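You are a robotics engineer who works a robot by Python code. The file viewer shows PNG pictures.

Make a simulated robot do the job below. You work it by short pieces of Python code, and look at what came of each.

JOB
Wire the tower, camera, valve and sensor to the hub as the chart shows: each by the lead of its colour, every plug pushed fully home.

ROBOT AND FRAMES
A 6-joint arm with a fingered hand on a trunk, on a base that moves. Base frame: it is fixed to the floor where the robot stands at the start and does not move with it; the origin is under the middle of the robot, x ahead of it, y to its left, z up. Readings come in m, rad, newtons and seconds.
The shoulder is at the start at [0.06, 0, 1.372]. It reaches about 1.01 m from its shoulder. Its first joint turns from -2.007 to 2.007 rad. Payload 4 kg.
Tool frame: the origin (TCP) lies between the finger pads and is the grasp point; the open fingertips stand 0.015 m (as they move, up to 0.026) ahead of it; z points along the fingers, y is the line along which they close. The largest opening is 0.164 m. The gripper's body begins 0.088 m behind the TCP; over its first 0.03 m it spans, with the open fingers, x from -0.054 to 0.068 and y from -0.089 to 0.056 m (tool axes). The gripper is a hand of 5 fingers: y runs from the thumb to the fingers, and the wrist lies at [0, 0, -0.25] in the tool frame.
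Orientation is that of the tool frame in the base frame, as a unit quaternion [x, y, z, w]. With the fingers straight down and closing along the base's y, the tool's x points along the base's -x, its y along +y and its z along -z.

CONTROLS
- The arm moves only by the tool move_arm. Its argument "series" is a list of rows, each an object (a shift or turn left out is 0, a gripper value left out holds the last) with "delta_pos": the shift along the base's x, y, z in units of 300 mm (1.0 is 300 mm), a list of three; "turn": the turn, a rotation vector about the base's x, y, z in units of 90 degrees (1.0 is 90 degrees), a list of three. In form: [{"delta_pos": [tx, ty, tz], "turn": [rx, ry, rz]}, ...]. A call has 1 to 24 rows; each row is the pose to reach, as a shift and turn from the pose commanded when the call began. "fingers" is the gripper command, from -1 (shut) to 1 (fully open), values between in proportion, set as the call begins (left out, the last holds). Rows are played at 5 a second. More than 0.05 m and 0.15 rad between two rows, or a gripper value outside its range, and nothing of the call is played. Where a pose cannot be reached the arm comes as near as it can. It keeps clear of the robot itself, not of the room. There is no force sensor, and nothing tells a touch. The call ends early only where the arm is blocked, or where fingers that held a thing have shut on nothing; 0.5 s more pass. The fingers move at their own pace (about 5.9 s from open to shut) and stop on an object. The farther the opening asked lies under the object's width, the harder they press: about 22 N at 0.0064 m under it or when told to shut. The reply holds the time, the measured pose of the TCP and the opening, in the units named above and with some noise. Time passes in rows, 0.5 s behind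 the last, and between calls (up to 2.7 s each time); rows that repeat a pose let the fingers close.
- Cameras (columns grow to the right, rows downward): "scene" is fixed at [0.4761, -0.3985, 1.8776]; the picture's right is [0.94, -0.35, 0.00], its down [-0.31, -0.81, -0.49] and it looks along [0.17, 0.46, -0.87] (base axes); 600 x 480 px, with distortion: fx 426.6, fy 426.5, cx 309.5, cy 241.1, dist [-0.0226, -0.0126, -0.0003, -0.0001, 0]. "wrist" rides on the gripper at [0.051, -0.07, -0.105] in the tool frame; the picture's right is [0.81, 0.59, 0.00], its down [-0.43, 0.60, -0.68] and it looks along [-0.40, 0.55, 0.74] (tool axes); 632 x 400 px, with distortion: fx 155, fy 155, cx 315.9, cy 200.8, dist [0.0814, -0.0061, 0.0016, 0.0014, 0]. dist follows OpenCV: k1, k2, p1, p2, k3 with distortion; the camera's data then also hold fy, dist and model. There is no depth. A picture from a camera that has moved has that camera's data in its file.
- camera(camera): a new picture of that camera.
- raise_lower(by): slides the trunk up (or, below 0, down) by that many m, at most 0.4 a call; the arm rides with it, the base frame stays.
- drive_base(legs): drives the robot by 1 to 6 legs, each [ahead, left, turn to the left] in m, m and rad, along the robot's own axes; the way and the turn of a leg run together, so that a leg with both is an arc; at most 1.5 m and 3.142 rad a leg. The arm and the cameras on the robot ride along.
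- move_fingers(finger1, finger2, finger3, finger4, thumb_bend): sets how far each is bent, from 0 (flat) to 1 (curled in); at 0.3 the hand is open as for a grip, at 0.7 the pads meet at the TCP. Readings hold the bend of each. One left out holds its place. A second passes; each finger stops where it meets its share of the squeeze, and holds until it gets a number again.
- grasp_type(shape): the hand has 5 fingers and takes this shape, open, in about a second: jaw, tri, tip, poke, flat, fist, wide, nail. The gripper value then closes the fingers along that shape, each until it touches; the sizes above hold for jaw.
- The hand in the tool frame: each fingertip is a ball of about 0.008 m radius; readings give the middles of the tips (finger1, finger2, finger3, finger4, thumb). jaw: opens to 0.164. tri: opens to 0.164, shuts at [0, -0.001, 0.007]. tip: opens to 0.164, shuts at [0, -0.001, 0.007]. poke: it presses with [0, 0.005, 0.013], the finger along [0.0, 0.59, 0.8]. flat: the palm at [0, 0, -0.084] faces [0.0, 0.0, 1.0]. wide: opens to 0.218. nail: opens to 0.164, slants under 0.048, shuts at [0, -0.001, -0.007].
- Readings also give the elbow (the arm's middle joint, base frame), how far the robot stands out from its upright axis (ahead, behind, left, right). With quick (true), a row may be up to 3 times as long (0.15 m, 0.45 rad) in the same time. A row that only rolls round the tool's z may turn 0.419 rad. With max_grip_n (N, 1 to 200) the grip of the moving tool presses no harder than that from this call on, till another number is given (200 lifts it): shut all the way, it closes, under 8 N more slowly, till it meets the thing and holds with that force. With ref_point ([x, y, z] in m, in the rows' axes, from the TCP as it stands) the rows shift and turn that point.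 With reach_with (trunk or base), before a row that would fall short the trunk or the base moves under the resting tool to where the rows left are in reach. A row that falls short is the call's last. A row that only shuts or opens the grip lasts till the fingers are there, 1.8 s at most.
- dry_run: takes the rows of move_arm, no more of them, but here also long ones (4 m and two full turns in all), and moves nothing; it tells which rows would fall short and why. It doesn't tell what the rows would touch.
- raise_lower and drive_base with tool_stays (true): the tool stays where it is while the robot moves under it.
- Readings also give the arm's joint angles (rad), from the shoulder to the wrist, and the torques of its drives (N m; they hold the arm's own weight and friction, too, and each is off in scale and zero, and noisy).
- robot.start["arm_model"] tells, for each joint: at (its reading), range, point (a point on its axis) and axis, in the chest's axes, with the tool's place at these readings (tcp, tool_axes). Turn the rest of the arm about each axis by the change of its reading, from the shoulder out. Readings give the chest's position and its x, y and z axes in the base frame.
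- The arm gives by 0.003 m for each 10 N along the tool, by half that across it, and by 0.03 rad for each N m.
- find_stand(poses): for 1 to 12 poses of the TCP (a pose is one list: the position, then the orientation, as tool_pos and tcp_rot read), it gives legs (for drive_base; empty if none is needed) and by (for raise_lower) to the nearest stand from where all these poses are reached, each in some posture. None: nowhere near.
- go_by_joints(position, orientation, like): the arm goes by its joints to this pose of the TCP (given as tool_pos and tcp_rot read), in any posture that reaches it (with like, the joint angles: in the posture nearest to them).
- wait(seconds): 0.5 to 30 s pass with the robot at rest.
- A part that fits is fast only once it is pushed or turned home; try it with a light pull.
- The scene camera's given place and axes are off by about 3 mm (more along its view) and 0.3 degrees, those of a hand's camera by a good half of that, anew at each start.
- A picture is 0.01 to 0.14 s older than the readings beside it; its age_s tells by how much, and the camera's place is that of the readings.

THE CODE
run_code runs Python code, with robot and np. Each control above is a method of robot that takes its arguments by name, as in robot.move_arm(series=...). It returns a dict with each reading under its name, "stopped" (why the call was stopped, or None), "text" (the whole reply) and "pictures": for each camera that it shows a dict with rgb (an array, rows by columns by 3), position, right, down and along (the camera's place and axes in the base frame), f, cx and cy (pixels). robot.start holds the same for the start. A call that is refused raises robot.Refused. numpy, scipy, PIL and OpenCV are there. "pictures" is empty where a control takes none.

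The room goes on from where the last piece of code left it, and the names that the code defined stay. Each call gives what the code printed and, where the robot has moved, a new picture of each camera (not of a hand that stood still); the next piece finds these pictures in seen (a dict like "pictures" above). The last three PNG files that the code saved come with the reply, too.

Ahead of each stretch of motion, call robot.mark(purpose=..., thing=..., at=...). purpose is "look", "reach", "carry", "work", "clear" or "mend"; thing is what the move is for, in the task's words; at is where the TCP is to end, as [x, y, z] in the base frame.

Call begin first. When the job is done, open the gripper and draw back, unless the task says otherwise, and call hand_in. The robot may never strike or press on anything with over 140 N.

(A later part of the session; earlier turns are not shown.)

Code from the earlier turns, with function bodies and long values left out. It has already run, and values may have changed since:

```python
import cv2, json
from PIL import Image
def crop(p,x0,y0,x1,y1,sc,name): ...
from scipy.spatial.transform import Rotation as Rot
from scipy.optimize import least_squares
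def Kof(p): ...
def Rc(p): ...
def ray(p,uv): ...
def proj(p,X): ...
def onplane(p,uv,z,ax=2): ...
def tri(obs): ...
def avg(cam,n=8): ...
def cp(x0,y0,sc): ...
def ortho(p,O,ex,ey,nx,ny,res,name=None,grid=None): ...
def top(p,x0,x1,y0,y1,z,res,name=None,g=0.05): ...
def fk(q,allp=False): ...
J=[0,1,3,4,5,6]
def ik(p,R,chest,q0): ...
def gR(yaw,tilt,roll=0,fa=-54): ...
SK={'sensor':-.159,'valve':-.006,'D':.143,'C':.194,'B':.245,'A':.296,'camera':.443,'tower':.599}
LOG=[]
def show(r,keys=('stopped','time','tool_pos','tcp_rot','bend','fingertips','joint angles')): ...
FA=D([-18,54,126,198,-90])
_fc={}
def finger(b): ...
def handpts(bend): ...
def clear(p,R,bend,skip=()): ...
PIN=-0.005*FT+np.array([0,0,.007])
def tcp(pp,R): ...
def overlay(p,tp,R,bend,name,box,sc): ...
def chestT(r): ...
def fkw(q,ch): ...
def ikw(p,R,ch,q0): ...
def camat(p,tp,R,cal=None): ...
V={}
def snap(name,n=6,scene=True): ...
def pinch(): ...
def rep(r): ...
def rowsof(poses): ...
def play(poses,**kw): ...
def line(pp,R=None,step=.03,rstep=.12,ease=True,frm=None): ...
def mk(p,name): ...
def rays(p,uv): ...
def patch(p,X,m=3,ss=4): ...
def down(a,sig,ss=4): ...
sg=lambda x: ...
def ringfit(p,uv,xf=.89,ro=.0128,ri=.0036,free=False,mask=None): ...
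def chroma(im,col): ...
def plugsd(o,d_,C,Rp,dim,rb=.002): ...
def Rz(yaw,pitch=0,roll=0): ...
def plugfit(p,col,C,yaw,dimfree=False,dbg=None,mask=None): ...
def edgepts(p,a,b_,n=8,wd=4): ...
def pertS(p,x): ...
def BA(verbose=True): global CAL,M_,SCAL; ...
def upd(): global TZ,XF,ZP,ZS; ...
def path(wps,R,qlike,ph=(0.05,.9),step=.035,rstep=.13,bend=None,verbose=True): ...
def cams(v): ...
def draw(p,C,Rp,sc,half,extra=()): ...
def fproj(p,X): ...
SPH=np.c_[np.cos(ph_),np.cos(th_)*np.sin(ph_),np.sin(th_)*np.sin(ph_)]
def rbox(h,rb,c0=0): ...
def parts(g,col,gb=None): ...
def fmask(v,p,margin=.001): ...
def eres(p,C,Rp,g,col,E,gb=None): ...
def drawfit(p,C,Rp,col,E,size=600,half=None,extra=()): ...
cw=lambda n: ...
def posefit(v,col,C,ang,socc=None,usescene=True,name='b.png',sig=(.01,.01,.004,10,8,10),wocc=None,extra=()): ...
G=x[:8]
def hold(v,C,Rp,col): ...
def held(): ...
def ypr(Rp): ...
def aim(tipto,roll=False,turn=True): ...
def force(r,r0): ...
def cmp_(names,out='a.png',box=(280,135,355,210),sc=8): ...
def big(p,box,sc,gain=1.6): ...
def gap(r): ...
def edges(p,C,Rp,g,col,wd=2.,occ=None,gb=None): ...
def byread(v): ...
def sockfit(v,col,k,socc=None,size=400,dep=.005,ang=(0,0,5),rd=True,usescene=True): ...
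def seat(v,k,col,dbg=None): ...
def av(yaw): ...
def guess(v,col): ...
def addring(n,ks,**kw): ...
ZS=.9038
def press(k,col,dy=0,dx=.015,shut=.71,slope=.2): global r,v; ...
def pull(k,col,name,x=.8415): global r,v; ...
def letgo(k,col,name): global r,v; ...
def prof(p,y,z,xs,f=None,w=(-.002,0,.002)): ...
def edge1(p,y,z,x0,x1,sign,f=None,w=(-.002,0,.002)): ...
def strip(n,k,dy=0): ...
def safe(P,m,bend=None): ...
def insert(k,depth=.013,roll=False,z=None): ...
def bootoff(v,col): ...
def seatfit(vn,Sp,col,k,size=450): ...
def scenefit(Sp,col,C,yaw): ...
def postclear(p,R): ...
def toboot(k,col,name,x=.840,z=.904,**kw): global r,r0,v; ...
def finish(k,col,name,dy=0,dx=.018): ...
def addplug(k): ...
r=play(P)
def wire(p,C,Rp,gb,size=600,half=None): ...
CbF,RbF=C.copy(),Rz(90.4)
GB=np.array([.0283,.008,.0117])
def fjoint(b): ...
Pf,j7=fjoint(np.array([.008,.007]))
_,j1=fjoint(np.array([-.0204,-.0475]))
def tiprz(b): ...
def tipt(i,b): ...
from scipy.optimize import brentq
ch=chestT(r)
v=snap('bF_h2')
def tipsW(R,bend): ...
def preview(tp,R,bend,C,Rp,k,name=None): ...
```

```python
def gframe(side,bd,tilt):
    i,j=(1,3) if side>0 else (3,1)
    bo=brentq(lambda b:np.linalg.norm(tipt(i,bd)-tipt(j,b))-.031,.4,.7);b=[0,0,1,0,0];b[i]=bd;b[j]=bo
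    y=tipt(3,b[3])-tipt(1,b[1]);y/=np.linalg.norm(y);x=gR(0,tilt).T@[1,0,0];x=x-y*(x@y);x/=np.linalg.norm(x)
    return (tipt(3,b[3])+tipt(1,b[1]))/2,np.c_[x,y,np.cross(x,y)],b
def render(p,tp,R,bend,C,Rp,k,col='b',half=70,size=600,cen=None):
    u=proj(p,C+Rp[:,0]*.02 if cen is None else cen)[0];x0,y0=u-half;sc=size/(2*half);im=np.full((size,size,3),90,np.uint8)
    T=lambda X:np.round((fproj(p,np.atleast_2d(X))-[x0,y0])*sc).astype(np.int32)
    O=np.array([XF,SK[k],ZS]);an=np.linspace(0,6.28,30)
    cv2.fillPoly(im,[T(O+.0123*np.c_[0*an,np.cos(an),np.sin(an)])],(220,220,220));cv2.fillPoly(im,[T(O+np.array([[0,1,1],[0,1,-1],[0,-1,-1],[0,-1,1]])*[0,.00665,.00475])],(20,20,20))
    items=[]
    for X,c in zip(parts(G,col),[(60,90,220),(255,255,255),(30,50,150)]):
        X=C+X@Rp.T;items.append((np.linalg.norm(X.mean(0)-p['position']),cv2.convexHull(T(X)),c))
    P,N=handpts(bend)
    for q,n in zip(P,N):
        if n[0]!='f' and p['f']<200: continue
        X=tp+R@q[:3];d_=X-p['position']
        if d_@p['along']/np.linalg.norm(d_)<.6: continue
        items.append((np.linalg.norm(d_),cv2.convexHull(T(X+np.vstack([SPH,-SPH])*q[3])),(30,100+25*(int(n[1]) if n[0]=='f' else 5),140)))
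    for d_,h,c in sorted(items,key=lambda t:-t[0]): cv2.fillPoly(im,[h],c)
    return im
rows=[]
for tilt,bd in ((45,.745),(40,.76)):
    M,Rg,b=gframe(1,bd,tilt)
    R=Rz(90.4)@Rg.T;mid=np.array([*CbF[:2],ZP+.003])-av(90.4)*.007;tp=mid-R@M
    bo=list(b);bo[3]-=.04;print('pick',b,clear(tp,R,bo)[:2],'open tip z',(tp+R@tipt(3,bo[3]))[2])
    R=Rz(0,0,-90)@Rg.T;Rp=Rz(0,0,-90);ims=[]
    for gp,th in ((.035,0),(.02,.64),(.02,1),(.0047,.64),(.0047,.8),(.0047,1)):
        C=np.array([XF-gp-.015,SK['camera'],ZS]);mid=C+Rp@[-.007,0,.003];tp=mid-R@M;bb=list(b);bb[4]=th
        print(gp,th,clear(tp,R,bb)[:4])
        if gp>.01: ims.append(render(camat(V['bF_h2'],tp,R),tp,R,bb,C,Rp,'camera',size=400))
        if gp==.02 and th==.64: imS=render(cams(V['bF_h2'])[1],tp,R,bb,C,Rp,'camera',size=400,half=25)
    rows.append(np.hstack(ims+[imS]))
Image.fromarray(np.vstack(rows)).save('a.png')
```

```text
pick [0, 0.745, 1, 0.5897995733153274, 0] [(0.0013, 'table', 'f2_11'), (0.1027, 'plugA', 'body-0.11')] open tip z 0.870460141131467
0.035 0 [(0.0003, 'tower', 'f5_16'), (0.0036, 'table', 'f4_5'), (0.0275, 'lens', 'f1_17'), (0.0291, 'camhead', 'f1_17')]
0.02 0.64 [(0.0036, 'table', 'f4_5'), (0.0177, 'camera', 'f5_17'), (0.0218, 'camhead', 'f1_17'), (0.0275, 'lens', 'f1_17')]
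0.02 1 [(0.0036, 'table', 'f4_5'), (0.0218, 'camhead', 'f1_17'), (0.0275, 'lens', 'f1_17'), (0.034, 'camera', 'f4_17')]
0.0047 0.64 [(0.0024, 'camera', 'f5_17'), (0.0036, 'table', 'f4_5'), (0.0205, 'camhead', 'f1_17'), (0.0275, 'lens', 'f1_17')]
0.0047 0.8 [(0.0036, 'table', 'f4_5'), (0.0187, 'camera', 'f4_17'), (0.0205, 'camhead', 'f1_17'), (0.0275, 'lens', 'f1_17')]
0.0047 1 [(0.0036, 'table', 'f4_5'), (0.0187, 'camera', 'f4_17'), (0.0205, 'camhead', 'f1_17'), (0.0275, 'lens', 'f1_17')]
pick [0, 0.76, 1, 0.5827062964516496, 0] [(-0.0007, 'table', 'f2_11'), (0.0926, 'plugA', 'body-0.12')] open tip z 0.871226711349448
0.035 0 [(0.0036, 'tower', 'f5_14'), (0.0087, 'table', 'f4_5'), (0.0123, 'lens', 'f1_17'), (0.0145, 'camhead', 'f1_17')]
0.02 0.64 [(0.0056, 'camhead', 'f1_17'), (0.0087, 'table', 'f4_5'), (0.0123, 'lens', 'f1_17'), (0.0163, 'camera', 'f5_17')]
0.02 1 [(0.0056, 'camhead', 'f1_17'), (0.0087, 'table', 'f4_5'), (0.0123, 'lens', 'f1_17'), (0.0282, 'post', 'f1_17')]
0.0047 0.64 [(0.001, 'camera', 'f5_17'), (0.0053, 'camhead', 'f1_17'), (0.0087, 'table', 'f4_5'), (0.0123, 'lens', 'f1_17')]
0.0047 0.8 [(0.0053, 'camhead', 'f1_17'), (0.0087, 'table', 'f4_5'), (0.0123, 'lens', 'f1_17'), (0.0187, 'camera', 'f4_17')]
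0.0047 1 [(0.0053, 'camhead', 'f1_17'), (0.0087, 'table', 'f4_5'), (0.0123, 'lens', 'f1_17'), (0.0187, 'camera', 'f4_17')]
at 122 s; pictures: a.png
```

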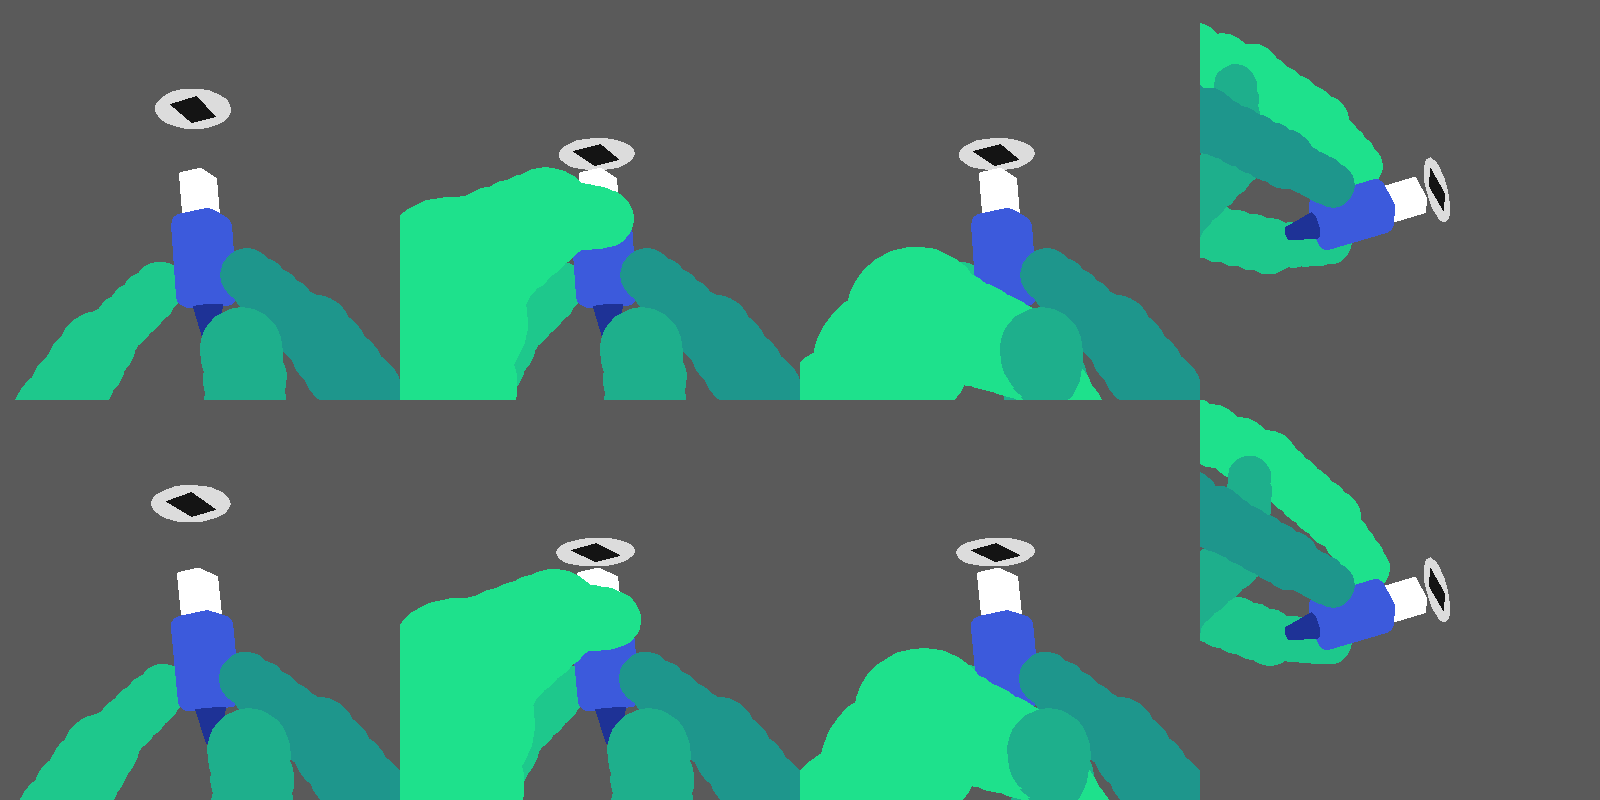

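```python
def ffclear(bend,i):
    P,N=handpts(bend);a=np.array([n.startswith('f%d'%(i+1)) for n in N]);o=np.array([n[0]=='f' for n in N])&~a
    dd=np.linalg.norm(P[a][:,None,:3]-P[o][None,:,:3],axis=2)-P[a][:,None,3]-P[o][None,:,3];k=np.unravel_index(dd.argmin(),dd.shape);return round(dd.min(),4),np.array(N)[a][k[0]],np.array(N)[o][k[1]]
for tilt,bd in ((45,.745),(42,.745)):
    M,Rg,b=gframe(1,bd,tilt);R=Rz(0,0,-90)@Rg.T;Rp=Rz(0,0,-90)
    for th in (0,.1,.15,.2,.25,.3,.35,.4,.8,.85,.9,1):
        C=np.array([XF-.003-.015,SK['camera'],ZS]);mid=C+Rp@[-.005,0,.003];tp=mid-R@M;bb=list(b);bb[4]=th
        P,N=handpts(bb);X=P[:,:3]@R.T+tp;m=[n.startswith('f5') for n in N]
        print(tilt,th,clear(tp,R,bb)[:3],'thumb tip',np.round(tp+R@tipt(4,th),3),'low',round((X[m,2]-P[m,3]).min()-.8584,4),ffclear(bb,4))
```

```text
45 0 [(-0.0064, 'tower', 'f5_9'), (0.0036, 'table', 'f4_5'), (0.015, 'camera', 'f4_17')] thumb tip [0.922 0.528 0.886] low 0.0201 (np.float64(0.0264), np.str_('f5_0'), np.str_('f1_0'))
45 0.1 [(-0.0048, 'tower', 'f5_9'), (0.0036, 'table', 'f4_5'), (0.015, 'camera', 'f4_17')] thumb tip [0.922 0.523 0.887] low 0.0207 (np.float64(0.0264), np.str_('f5_0'), np.str_('f1_0'))
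45 0.15 [(-0.0005, 'tower', 'f5_9'), (0.0036, 'table', 'f4_5'), (0.015, 'camera', 'f4_17')] thumb tip [0.921 0.516 0.888] low 0.0218 (np.float64(0.0264), np.str_('f5_0'), np.str_('f1_0'))
45 0.2 [(0.0036, 'table', 'f4_5'), (0.0053, 'tower', 'f5_9'), (0.015, 'camera', 'f4_17')] thumb tip [0.92  0.509 0.889] low 0.0228 (np.float64(0.0264), np.str_('f5_0'), np.str_('f1_0'))
45 0.25 [(0.0036, 'table', 'f4_5'), (0.0142, 'tower', 'f5_8'), (0.015, 'camera', 'f4_17')] thumb tip [0.92  0.502 0.89 ] low 0.0239 (np.float64(0.0264), np.str_('f5_0'), np.str_('f1_0'))
45 0.3 [(0.0036, 'table', 'f4_5'), (0.015, 'camera', 'f4_17'), (0.0184, 'tower', 'f5_8')] thumb tip [0.919 0.494 0.891] low 0.0253 (np.float64(0.0264), np.str_('f5_0'), np.str_('f1_0'))
45 0.35 [(0.0036, 'table', 'f4_5'), (0.0092, 'camera', 'f5_17'), (0.0145, 'tower', 'f5_8')] thumb tip [0.913 0.487 0.894] low 0.028 (np.float64(0.0264), np.str_('f5_0'), np.str_('f1_0'))
45 0.4 [(0.0016, 'camera', 'f5_17'), (0.0036, 'table', 'f4_5'), (0.015, 'tower', 'f5_7')] thumb tip [0.907 0.479 0.897] low 0.0311 (np.float64(0.0264), np.str_('f5_0'), np.str_('f1_0'))
45 0.8 [(0.0036, 'table', 'f4_5'), (0.015, 'camera', 'f4_17'), (0.0205, 'camhead', 'f1_17')] thumb tip [0.849 0.431 0.924] low 0.0472 (np.float64(-0.0111), np.str_('f5_17'), np.str_('f2_15'))
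45 0.85 [(0.0036, 'table', 'f4_5'), (0.015, 'camera', 'f4_17'), (0.0205, 'camhead', 'f1_17')] thumb tip [0.839 0.433 0.927] low 0.0473 (np.float64(-0.0062), np.str_('f5_17'), np.str_('f2_11'))
45 0.9 [(0.0036, 'table', 'f4_5'), (0.015, 'camera', 'f4_17'), (0.0205, 'camhead', 'f1_17')] thumb tip [0.83  0.436 0.93 ] low 0.0473 (np.float64(-0.01), np.str_('f5_14'), np.str_('f3_11'))
45 1 [(0.0036, 'table', 'f4_5'), (0.015, 'camera', 'f4_17'), (0.0205, 'camhead', 'f1_17')] thumb tip [0.813 0.449 0.935] low 0.0475 (np.float64(-0.0158), np.str_('f5_13'), np.str_('f3_13'))
42 0 [(-0.0055, 'tower', 'f5_8'), (0.0036, 'table', 'f4_5'), (0.015, 'camera', 'f4_17')] thumb tip [0.927 0.525 0.886] low 0.0201 (np.float64(0.0264), np.str_('f5_0'), np.str_('f1_0'))
42 0.1 [(-0.0044, 'tower', 'f5_8'), (0.0036, 'table', 'f4_5'), (0.015, 'camera', 'f4_17')] thumb tip [0.926 0.52  0.887] low 0.0207 (np.float64(0.0264), np.str_('f5_0'), np.str_('f1_0'))
42 0.15 [(-0.0007, 'tower', 'f5_8'), (0.0036, 'table', 'f4_5'), (0.015, 'camera', 'f4_17')] thumb tip [0.925 0.513 0.888] low 0.0218 (np.float64(0.0264), np.str_('f5_0'), np.str_('f1_0'))
42 0.2 [(0.0036, 'table', 'f4_5'), (0.0048, 'tower', 'f5_8'), (0.015, 'camera', 'f4_17')] thumb tip [0.924 0.506 0.889] low 0.0228 (np.float64(0.0264), np.str_('f5_0'), np.str_('f1_0'))
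42 0.25 [(0.0036, 'table', 'f4_5'), (0.0139, 'tower', 'f5_8'), (0.015, 'camera', 'f4_17')] thumb tip [0.923 0.499 0.89 ] low 0.0239 (np.float64(0.0264), np.str_('f5_0'), np.str_('f1_0'))
42 0.3 [(0.0036, 'table', 'f4_5'), (0.0144, 'camera', 'f5_17'), (0.0177, 'tower', 'f5_7')] thumb tip [0.922 0.492 0.891] low 0.0253 (np.float64(0.0264), np.str_('f5_0'), np.str_('f1_0'))
42 0.35 [(0.0036, 'table', 'f4_5'), (0.0066, 'camera', 'f5_17'), (0.0123, 'tower', 'f5_5')] thumb tip [0.916 0.484 0.894] low 0.028 (np.float64(0.0264), np.str_('f5_0'), np.str_('f1_0'))
42 0.4 [(-0.0007, 'camera', 'f5_17'), (0.0036, 'table', 'f4_5'), (0.0118, 'tower', 'f5_5')] thumb tip [0.909 0.477 0.897] low 0.0311 (np.float64(0.0264), np.str_('f5_0'), np.str_('f1_0'))
42 0.8 [(0.0036, 'table', 'f4_5'), (0.015, 'camera', 'f4_17'), (0.018, 'camhead', 'f1_17')] thumb tip [0.849 0.432 0.924] low 0.0472 (np.float64(-0.0111), np.str_('f5_17'), np.str_('f2_15'))
42 0.85 [(0.0036, 'table', 'f4_5'), (0.015, 'camera', 'f4_17'), (0.018, 'camhead', 'f1_17')] thumb tip [0.839 0.434 0.927] low 0.0473 (np.float64(-0.0062), np.str_('f5_17'), np.str_('f2_11'))
42 0.9 [(0.0036, 'table', 'f4_5'), (0.015, 'camera', 'f4_17'), (0.018, 'camhead', 'f1_17')] thumb tip [0.83  0.438 0.93 ] low 0.0473 (np.float64(-0.01), np.str_('f5_14'), np.str_('f3_11'))
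42 1 [(0.0036, 'table', 'f4_5'), (0.015, 'camera', 'f4_17'), (0.018, 'camhead', 'f1_17')] thumb tip [0.814 0.451 0.935] low 0.0475 (np.float64(-0.0158), np.str_('f5_13'), np.str_('f3_13'))
at 122 s; pictures: none, as the robot has not moved
```

```python
def lows(tp,R,bend):
    P,N=handpts(bend);z=(P[:,:3]@R.T+tp)[:,2]-P[:,3]-.8584
    return {n:round(float(z[N.index(n)])*1e3,1) for n in('f2_5','f2_11','f2_17','f3_5','f4_5','f4_11','f4_17')}, round(min(z_ for z_,n in zip(z,N) if n[0]=='b')*1e3,1)
R=gR(0,45)
for z in(.872,.870,.868): print(z,lows(tcp([.7,0,z],R),R,[0,.622,1,.622,0]))
for tilt in(45,40,36):
  for bd in(.745,.755):
    M,Rg,b=gframe(1,bd,tilt);R=Rz(90.4)@Rg.T;mid=np.array([*CbF[:2],ZP+.003])-av(90.4)*.005;tp=mid-R@M;bo=list(b);bo[3]-=.03
    print(tilt,bd,lows(tp,R,bo))
    R=Rz(0,0,-90)@Rg.T;Rp=Rz(0,0,-90);C=np.array([XF-.003-.015,SK['camera'],ZS]);mid=C+Rp@[-.005,0,.003];tp=mid-R@M;bb=list(b);bb[4]=.28
    print('    ',clear(tp,R,bb)[:5])
# history of low poses
for r_ in LOG:
    R=Rot.from_quat(r_['tcp_rot']).as_matrix();pp=np.array(r_['tool_pos'])+R@PIN
    if pp[2]<.88: print(r_['time'],pp.round(4),r_['bend'],np.array(r_['joint torques'])[J],lows(np.array(r_['tool_pos']),R,r_['bend']))
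```

```text
0.872 ({'f2_5': 33.1, 'f2_11': 13.0, 'f2_17': 3.9, 'f3_5': 17.6, 'f4_5': 33.1, 'f4_11': 13.0, 'f4_17': 3.9}, np.float64(47.4))
0.87 ({'f2_5': 31.1, 'f2_11': 11.0, 'f2_17': 1.9, 'f3_5': 15.6, 'f4_5': 31.1, 'f4_11': 11.0, 'f4_17': 1.9}, np.float64(45.4))
0.868 ({'f2_5': 29.1, 'f2_11': 9.0, 'f2_17': -0.1, 'f3_5': 13.6, 'f4_5': 29.1, 'f4_11': 9.0, 'f4_17': -0.1}, np.float64(43.4))
45 0.745 ({'f2_5': 10.8, 'f2_11': 1.3, 'f2_17': 3.0, 'f3_5': 6.8, 'f4_5': 40.9, 'f4_11': 18.3, 'f4_17': 3.8}, np.float64(30.8))
     [(0.0036, 'table', 'f4_5'), (0.015, 'camera', 'f4_17'), (0.0168, 'tower', 'f5_8'), (0.0205, 'camhead', 'f1_17'), (0.0275, 'lens', 'f1_17')]
45 0.755 ({'f2_5': 6.5, 'f2_11': -1.0, 'f2_17': 3.0, 'f3_5': 4.7, 'f4_5': 41.7, 'f4_11': 19.2, 'f4_17': 4.1}, np.float64(26.7))
     [(0.0069, 'table', 'f4_5'), (0.0133, 'camhead', 'f1_17'), (0.015, 'camera', 'f4_17'), (0.0179, 'tower', 'f5_8'), (0.0203, 'lens', 'f1_17')]
40 0.745 ({'f2_5': 14.6, 'f2_11': 2.9, 'f2_17': 3.0, 'f3_5': 11.7, 'f4_5': 44.5, 'f4_11': 19.9, 'f4_17': 3.9}, np.float64(38.9))
     [(0.0036, 'table', 'f4_5'), (0.015, 'camera', 'f4_17'), (0.0151, 'tower', 'f5_5'), (0.0162, 'camhead', 'f1_17'), (0.0232, 'lens', 'f1_17')]
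40 0.755 ({'f2_5': 10.0, 'f2_11': 0.5, 'f2_17': 3.0, 'f3_5': 9.5, 'f4_5': 45.2, 'f4_11': 20.7, 'f4_17': 4.2}, np.float64(34.4))
     [(0.0069, 'table', 'f4_5'), (0.009, 'camhead', 'f1_17'), (0.015, 'camera', 'f5_17'), (0.0161, 'lens', 'f1_17'), (0.0164, 'tower', 'f5_5')]
36 0.745 ({'f2_5': 17.5, 'f2_11': 4.1, 'f2_17': 3.0, 'f3_5': 15.7, 'f4_5': 47.2, 'f4_11': 21.0, 'f4_17': 3.9}, np.float64(45.1))
     [(0.0036, 'table', 'f4_5'), (0.0107, 'camera', 'f5_17'), (0.0125, 'camhead', 'f1_17'), (0.013, 'tower', 'f5_5'), (0.0183, 'lamp', 'cam')]
36 0.755 ({'f2_5': 12.9, 'f2_11': 1.7, 'f2_17': 3.0, 'f3_5': 13.3, 'f4_5': 47.9, 'f4_11': 21.9, 'f4_17': 4.2}, np.float64(40.5))
     [(0.0054, 'camhead', 'f1_17'), (0.0069, 'table', 'f4_5'), (0.0108, 'camera', 'f5_17'), (0.0128, 'lens', 'f1_17'), (0.0145, 'tower', 'f5_5')]
14.7 [0.7311 0.6808 0.8714] [0.0, 0.61, 1.0, 0.61, 0.0] [ -0.38 -26.2   -7.62   0.45   0.5   -0.03] ({'f2_5': 32.4, 'f2_11': 12.0, 'f2_17': 2.7, 'f3_5': 17.2, 'f4_5': 32.5, 'f4_11': 12.1, 'f4_17': 2.8}, np.float64(47.0))
15.9 [0.7308 0.6804 0.8709] [0.0, 0.64, 1.0, 0.67, 0.0] [ -0.43 -26.51  -8.17   0.61   0.48  -0.03] ({'f2_5': 32.3, 'f2_11': 12.6, 'f2_17': 3.6, 'f3_5': 16.7, 'f4_5': 33.2, 'f4_11': 14.0, 'f4_17': 5.0}, np.float64(46.5))
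45.3 [ 0.7405 -0.0892  0.8709] [0.0, 0.61, 1.0, 0.62, 0.0] [ -0.14 -19.42  -5.    -0.06  -0.5   -0.01] ({'f2_5': 32.0, 'f2_11': 11.6, 'f2_17': 2.3, 'f3_5': 16.7, 'f4_5': 32.0, 'f4_11': 11.8, 'f4_17': 2.7}, np.float64(46.6))
46.3 [ 0.7407 -0.0888  0.8712] [0.0, 0.62, 1.0, 0.63, 0.0] [  0.06 -19.72  -4.08  -0.06  -0.35   0.04] ({'f2_5': 32.4, 'f2_11': 12.2, 'f2_17': 3.1, 'f3_5': 17.0, 'f4_5': 32.5, 'f4_11': 12.5, 'f4_17': 3.4}, np.float64(46.9))
47.0 [ 0.7403 -0.0882  0.872 ] [0.0, 0.62, 1.0, 0.62, 0.0] [ -0.61 -20.93  -4.6    0.04  -0.74  -0.02] ({'f2_5': 33.2, 'f2_11': 13.0, 'f2_17': 3.9, 'f3_5': 17.8, 'f4_5': 33.1, 'f4_11': 12.9, 'f4_17': 3.8}, np.float64(47.7))
48.2 [ 0.7404 -0.0882  0.8718] [0.0, 0.71, 1.0, 0.64, 0.0] [ -0.12 -21.37  -5.3   -0.02  -0.96  -0.02] ({'f2_5': 35.5, 'f2_11': 17.2, 'f2_17': 8.5, 'f3_5': 17.6, 'f4_5': 33.2, 'f4_11': 13.5, 'f4_17': 4.5}, np.float64(47.5))
49.1 [ 0.7404 -0.0882  0.8719] [0.0, 0.71, 1.0, 0.64, 0.0] [ -0.07 -21.34  -5.2   -0.08  -0.96   0.02] ({'f2_5': 35.6, 'f2_11': 17.3, 'f2_17': 8.6, 'f3_5': 17.7, 'f4_5': 33.3, 'f4_11': 13.6, 'f4_17': 4.6}, np.float64(47.6))
67.2 [ 0.8352 -0.231   0.8736] [0.0, 0.62, 1.0, 0.62, 0.07] [  0.17 -27.22  -8.21  -0.45  -0.42   0.04] ({'f2_5': 34.8, 'f2_11': 14.6, 'f2_17': 5.5, 'f3_5': 19.3, 'f4_5': 34.6, 'f4_11': 14.5, 'f4_17': 5.4}, np.float64(49.1))
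68.5 [ 0.8348 -0.2305  0.8714] [0.0, 0.66, 1.0, 0.66, 0.07] [ -0.09 -26.54  -8.49  -0.42  -0.54  -0.01] ({'f2_5': 33.4, 'f2_11': 14.0, 'f2_17': 5.0, 'f3_5': 17.1, 'f4_5': 33.2, 'f4_11': 13.9, 'f4_17': 5.0}, np.float64(46.9))
69.4 [ 0.8348 -0.2306  0.8714] [0.0, 0.67, 1.0, 0.68, 0.07] [  0.02 -26.55  -8.43  -0.43  -0.54  -0.02] ({'f2_5': 33.7, 'f2_11': 14.5, 'f2_17': 5.5, 'f3_5': 17.1, 'f4_5': 33.9, 'f4_11': 14.9, 'f4_17': 5.9}, np.float64(46.9))
96.8 [0.846  0.4434 0.8727] [0.64, 0.62, 1.0, 0.62, 0.07] [  0.22 -24.8   -7.74   0.37   0.99  -0.05] ({'f2_5': 32.8, 'f2_11': 13.2, 'f2_17': 4.5, 'f3_5': 17.1, 'f4_5': 32.8, 'f4_11': 13.2, 'f4_17': 4.5}, np.float64(46.0))
98.1 [0.8461 0.4434 0.8728] [0.64, 0.66, 1.0, 0.65, 0.07] [  0.   -25.19  -7.29   0.36   0.94   0.  ] ({'f2_5': 33.8, 'f2_11': 15.0, 'f2_17': 6.4, 'f3_5': 17.2, 'f4_5': 33.5, 'f4_11': 14.5, 'f4_17': 6.0}, np.float64(46.1))
99.2 [0.8461 0.4434 0.8727] [0.64, 0.71, 1.0, 0.64, 0.07] [ -0.06 -25.28  -7.45   0.41   0.93   0.  ] ({'f2_5': 35.4, 'f2_11': 17.6, 'f2_17': 9.4, 'f3_5': 17.1, 'f4_5': 33.2, 'f4_11': 14.0, 'f4_17': 5.4}, np.float64(46.0))
at 122 s; pictures: none, as the robot has not moved
```

```python
M,Rg,b=gframe(1,.75,40);Rpk=Rz(90.3)@Rg.T;midT=np.array([*CbF[:2],.8712])-av(90.3)*.005
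robot.mark(purpose='reach',thing='blue plug for the camera',at=(midT-Rpk@M).tolist())
r=robot.move_fingers(finger2=.75,finger4=.545,thumb_bend=.28);rep(r);print(r['fingertips'],tipt(1,.75))
tp=midT+[.004,-.002,.016]-Rpk@M
P=line(tp+Rpk@PIN,Rpk,step=.012,rstep=.1)
print(robot.dry_run(series=rowsof(P))['text'])
for p_,R_ in P: print(ikw(p_,R_,chestT(r),r['joint angles'])[0][J].round(2),lows(p_,R_,[0,.75,1,.545,.28]))
```

```text
t 123.0 stop None pinch [0.6491 0.3331 0.9024] err mm [-0.9  0.1  1.5] deg [-0.14 -0.06  0.14] q [ 0.01  0.84  2.02  1.29  0.83 -0.25] tq [ -0.06 -20.47  -5.04   0.3    1.02   0.  ] bend [0.03, 0.74, 1.0, 0.54, 0.3] chest z 1.2626
[[0.1114, -0.0357, -0.0101], [0.0003, 0.0004, 0.0007], [0.0121, -0.0164, -0.0478], [-0.0385, -0.0126, 0.0078], [-0.0002, -0.0972, 0.0051]] [-0.0006 -0.0008  0.0004]
every row is in reach
fingertips at the last pose, as now bent (base frame): [[0.766, 0.406, 0.925], [0.672, 0.35, 0.886], [0.687, 0.334, 0.933], [0.63, 0.349, 0.889], [0.642, 0.417, 0.951]]
[ 0.    0.87  1.98  1.25  0.83 -0.16] ({'f2_5': 61.8, 'f2_11': 46.2, 'f2_17': 41.6, 'f3_5': 45.7, 'f4_5': 63.4, 'f4_11': 41.2, 'f4_17': 29.8}, np.float64(75.6))
[-0.01  0.89  1.94  1.19  0.85 -0.04] ({'f2_5': 55.6, 'f2_11': 40.9, 'f2_17': 37.5, 'f3_5': 42.3, 'f4_5': 63.7, 'f4_11': 40.8, 'f4_17': 28.3}, np.float64(72.2))
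[-0.02  0.92  1.88  1.12  0.87  0.1 ] ({'f2_5': 48.4, 'f2_11': 34.8, 'f2_17': 32.8, 'f3_5': 38.3, 'f4_5': 63.9, 'f4_11': 40.3, 'f4_17': 26.6}, np.float64(67.8))
[-0.03  0.95  1.82  1.06  0.9   0.24] ({'f2_5': 41.0, 'f2_11': 28.6, 'f2_17': 27.9, 'f3_5': 34.3, 'f4_5': 63.8, 'f4_11': 39.7, 'f4_17': 24.9}, np.float64(62.7))
[-0.04  0.98  1.77  1.01  0.93  0.35] ({'f2_5': 34.6, 'f2_11': 23.2, 'f2_17': 23.7, 'f3_5': 30.8, 'f4_5': 63.5, 'f4_11': 39.1, 'f4_17': 23.3}, np.float64(58.1))
[-0.04  1.    1.73  0.98  0.95  0.42] ({'f2_5': 30.1, 'f2_11': 19.5, 'f2_17': 20.8, 'f3_5': 28.4, 'f4_5': 63.2, 'f4_11': 38.7, 'f4_17': 22.2}, np.float64(54.5))
at 123 s; pictures: scene, wrist
```

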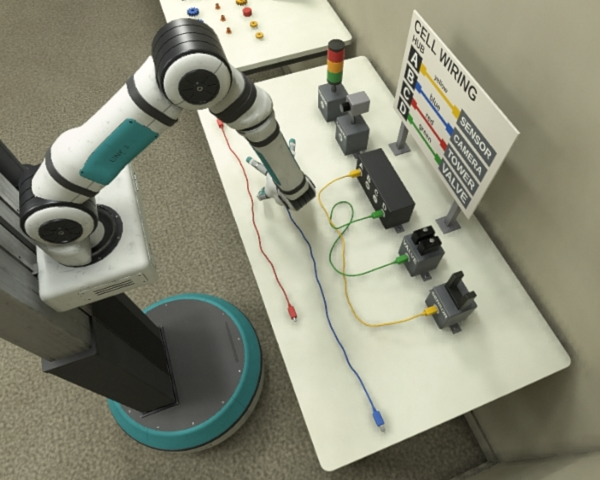

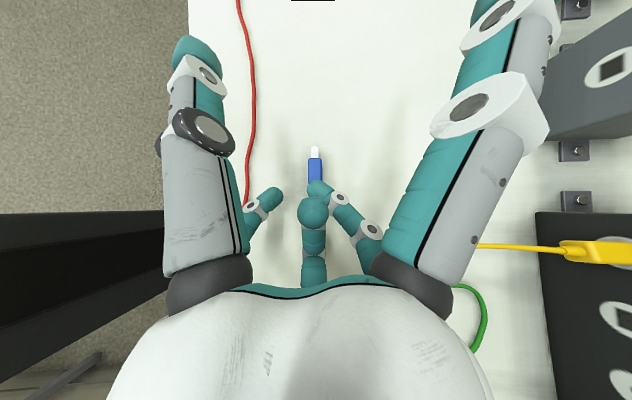

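```python
r=play(safe(P,.01));print(r['fingertips'])
v=snap('bF_h3')
C1,Rp1,_=posefit(v,'b',CbF,[90.3,0,0],usescene=False,sig=(.01,.01,.002,10,1,1))
Image.fromarray(big(v,(240,120,380,240),7,1.)).save('a.png')
# two views together
def multifit(vs_,col,C,ang,sig=(.01,.01,.004,10,8,10),scene=(),occ=None,socc=None):
    ps=[(cams(v_)[0],occ) for v_ in vs_]+[(cams(v_)[1],socc) for v_ in scene];x=np.r_[C,ang].astype(float);x0=x.copy()
    for it in range(6):
        Es=[[e for e in edges(p,x[:3],Rz(*x[3:]),G,col,(2.5 if it<2 else 1.2) if p['f']<200 else 1.,oc) if e[0]!=1] for p,oc in ps]
        f=lambda x:np.concatenate([eres(p,x[:3],Rz(*x[3:]),G,col,E)/.3 for (p,_),E in zip(ps,Es)]+[(x-x0)/sig])
        o=least_squares(f,x,x_scale=[1e-3]*3+[2]*3,loss='soft_l1',f_scale=1,max_nfev=15);x=o.x
    sd=np.sqrt(np.diag(np.linalg.inv(o.jac.T@o.jac)));print('C',x[:3],'ypr',x[3:].round(1),'sd',np.round(sd*[1e3,1e3,1e3,1,1,1],1))
    Image.fromarray(np.hstack([drawfit(p,x[:3],Rz(*x[3:]),col,E) for (p,_),E in zip(ps,Es)])).save('b.png');return x[:3],x[3:]
C2,a2=multifit([V['bF_h2'],v],'b',CbF,[90.3,0,0],sig=(.01,.01,.01,10,1,1))
```

```text
clearance (0.1014, 'plugA', 'body-0.10')
t 124.6 stop None pinch [0.6676 0.3508 0.879 ] err mm [ 0.  -0.9  0.6] deg [0.08 0.12 0.07] q [-0.04  1.    1.73  0.98  0.96  0.42] tq [  0.27 -23.19  -5.53   0.51   0.97  -0.07] bend [0.03, 0.75, 1.0, 0.54, 0.26] chest z 1.2626
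[[0.1114, -0.0357, -0.0101], [0.0, -0.0006, 0.0001], [0.0121, -0.0164, -0.0478], [-0.0385, -0.0126, 0.0078], [-0.0001, -0.0919, 0.006]]
C [0.6487 0.3577 0.8646] ypr [93.1 -4.4 -5.6] sd [0.7 0.2 1.3 1.4 2.3 1.5] tip [0.6472 0.3859 0.8624] C-pinch mm [-18.9   6.9 -14.4] rms 0.34
C [0.6502 0.3573 0.8672] ypr [90.7  0.7  0.6] sd [0.1 0.1 0.2 0.2 0.7 0.7]
at 125 s; pictures: scene, wrist, a.png, b.png
```

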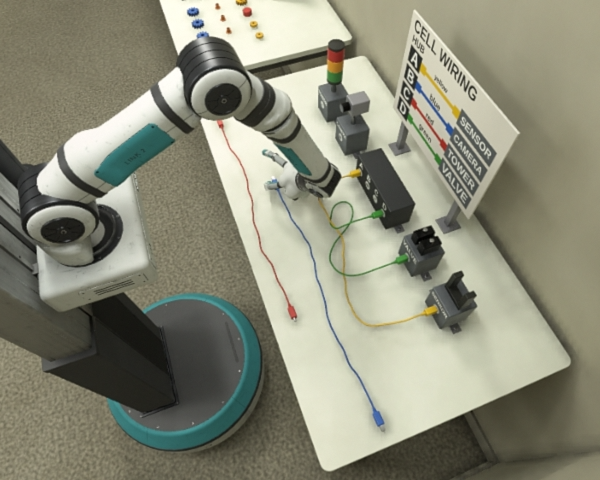

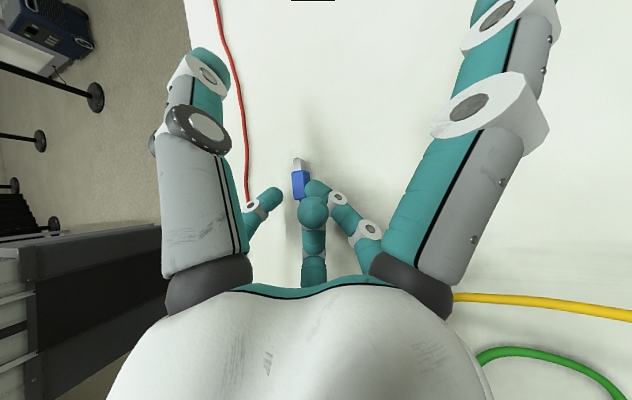

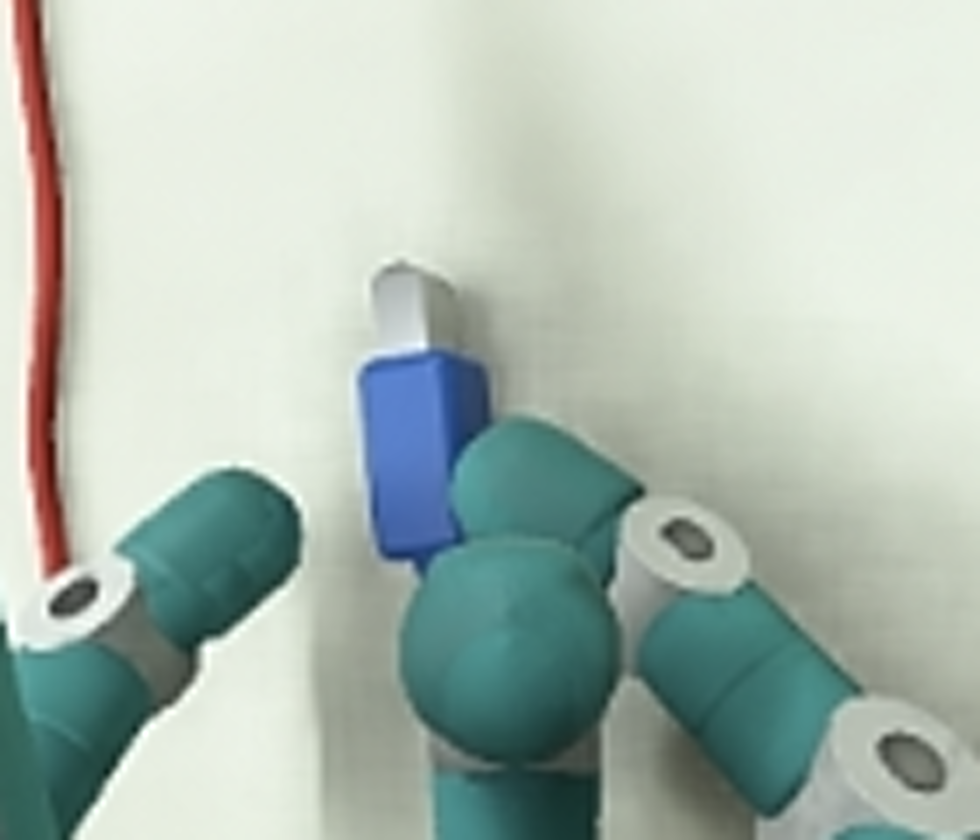

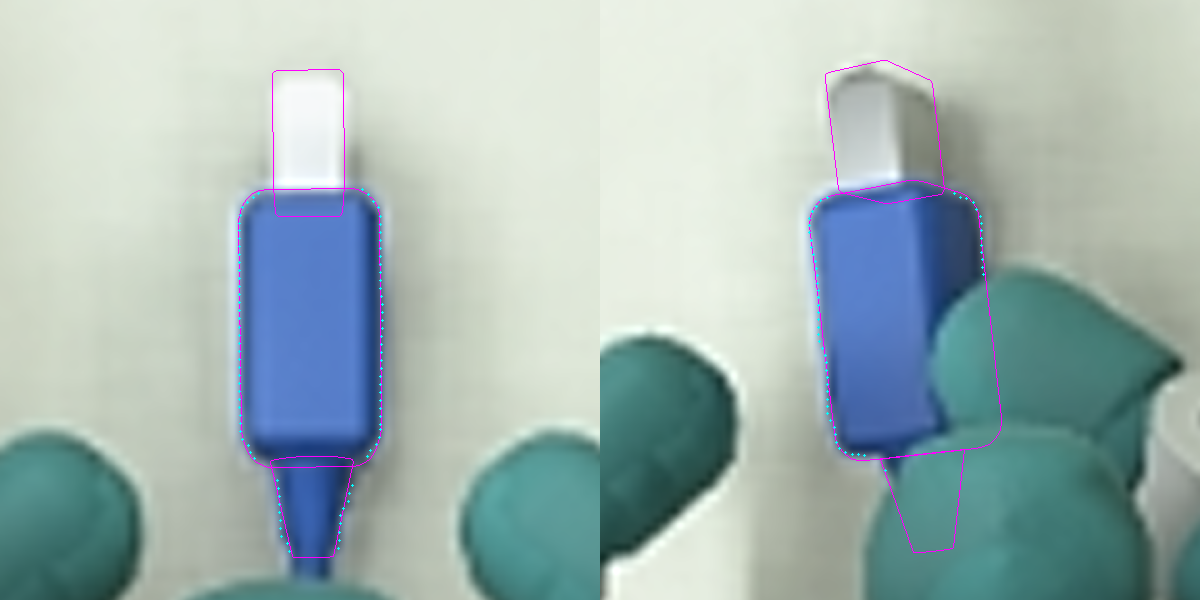

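```python
Image.fromarray(wire(cams(v)[0],C2,Rz(*a2),GB,size=900,half=28)).save('c.png')
r0=r
midT=np.array([*C2[:2],.8712])-av(90.3)*.005
P=[(midT+d_-Rpk@M,Rpk) for d_ in np.array([[.0035,-.001,.010],[.0025,0,.005],[.0012,0,.0015],[0,0,0]])]
r=play(P);print('F',force(r,r0));print(r['fingertips'])
v=snap('bF_low',scene=False);Image.fromarray(big(v,(240,120,380,240),7,1.)).save('a.png')
multifit([v],'b',C2,a2,sig=(.01,.01,.0003,10,.3,.3))
```

```text
t 125.6 stop None pinch [0.6635 0.3528 0.863 ] err mm [ 0.4 -1.1 -0.2] deg [ 0.26 -0.01  0.15] q [-0.05  1.03  1.72  1.    0.94  0.39] tq [ -0.23 -23.15  -5.44   0.46   0.91  -0.08] bend [0.03, 0.75, 1.0, 0.54, 0.18] chest z 1.2626
F [-0.1244  0.5325 -0.7914]
[[0.1114, -0.0357, -0.0101], [0.0, -0.0006, 0.0001], [0.0121, -0.0164, -0.0478], [-0.0385, -0.0126, 0.0078], [0.0003, -0.0932, 0.006]]
C [0.6496 0.3575 0.8669] ypr [90.2  0.6  0.7] sd [0.2 0.1 0.4 0.3 0.3 0.3]
at 126 s; pictures: scene, wrist, c.png, a.png, b.png
```

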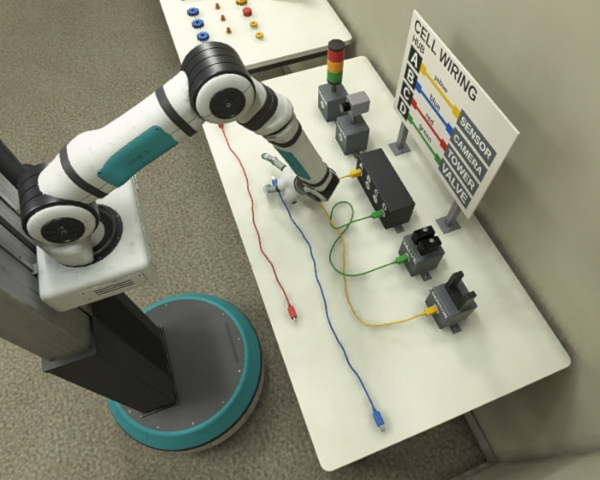

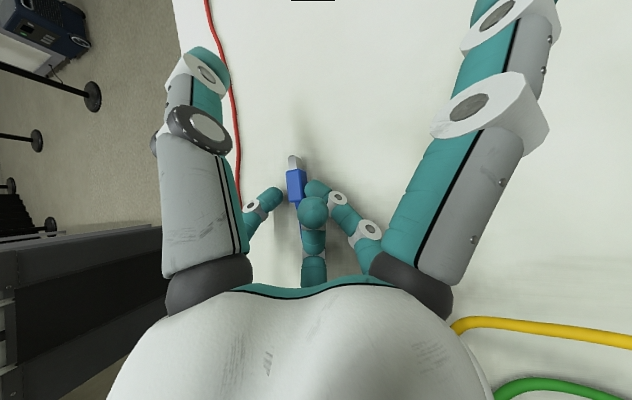

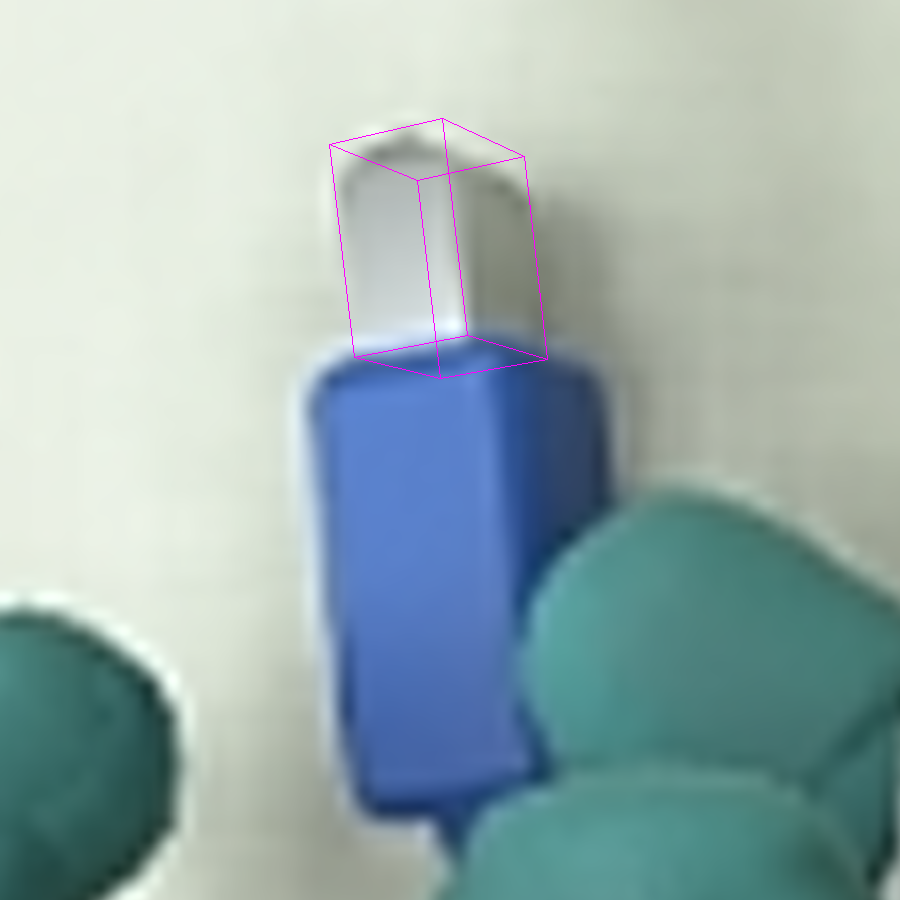

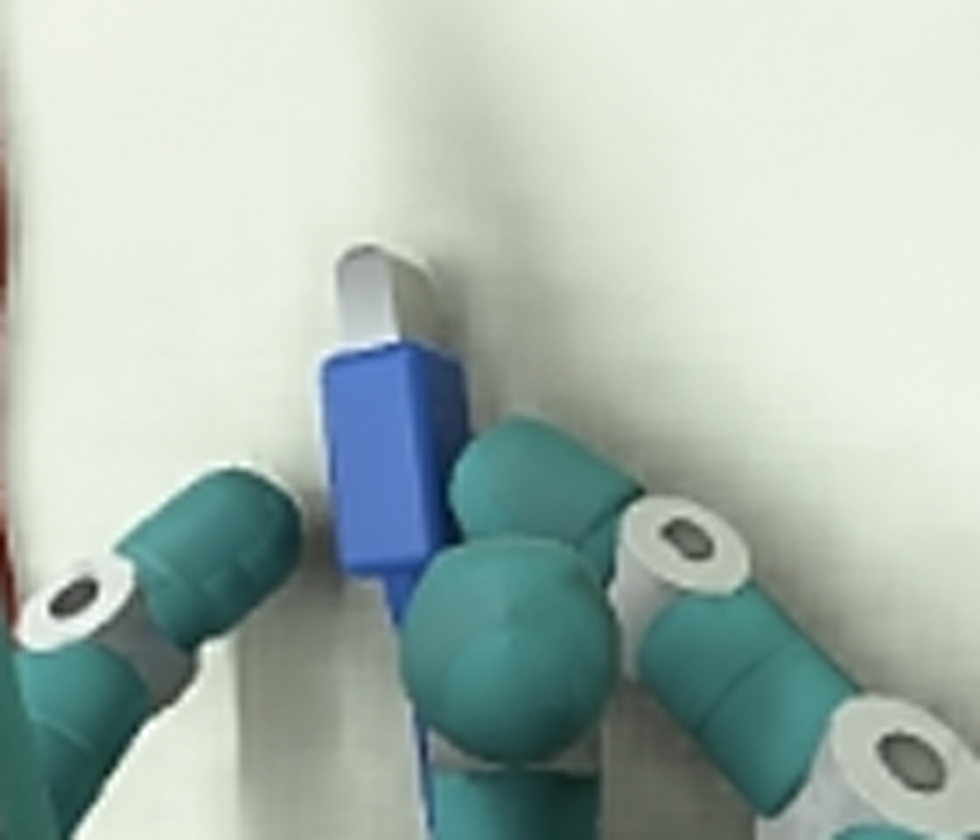

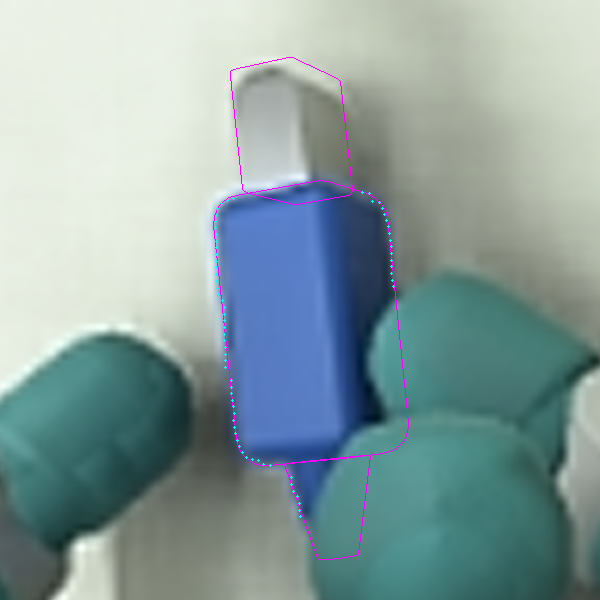

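```python
r=robot.move_fingers(finger4=.66);rep(r);print(gap(r))
v=snap('bF_grip',scene=False);Image.fromarray(np.hstack([big(V['bF_low'],(260,135,345,225),7,1.),big(v,(260,135,345,225),7,1.)])).save('a.png')
C3,a3=multifit([v],'b',C2,a2,sig=(.01,.01,.001,10,3,3))
print('F',force(r,r0))
```

```text
t 126.9 stop None pinch [0.6635 0.3528 0.863 ] err mm [-0.2 -0.1  1.1] deg [0.24 0.1  0.19] q [-0.05  1.03  1.72  1.    0.94  0.39] tq [ -0.22 -22.78  -5.96   0.42   0.77  -0.01] bend [0.03, 0.74, 1.0, 0.6, 0.32] chest z 1.2626
(0.0285, array([ 0.0009, -0.0015,  0.    ]), array([-0.025 , -0.0081,  0.01  ]))
C [0.649  0.3604 0.8675] ypr [92.   2.4 -0.1] sd [0.5 0.2 0.9 1.6 2.5 3.1]
F [ 0.2408  0.4307 -1.3498]
at 127 s; pictures: scene, wrist, a.png, b.png
```

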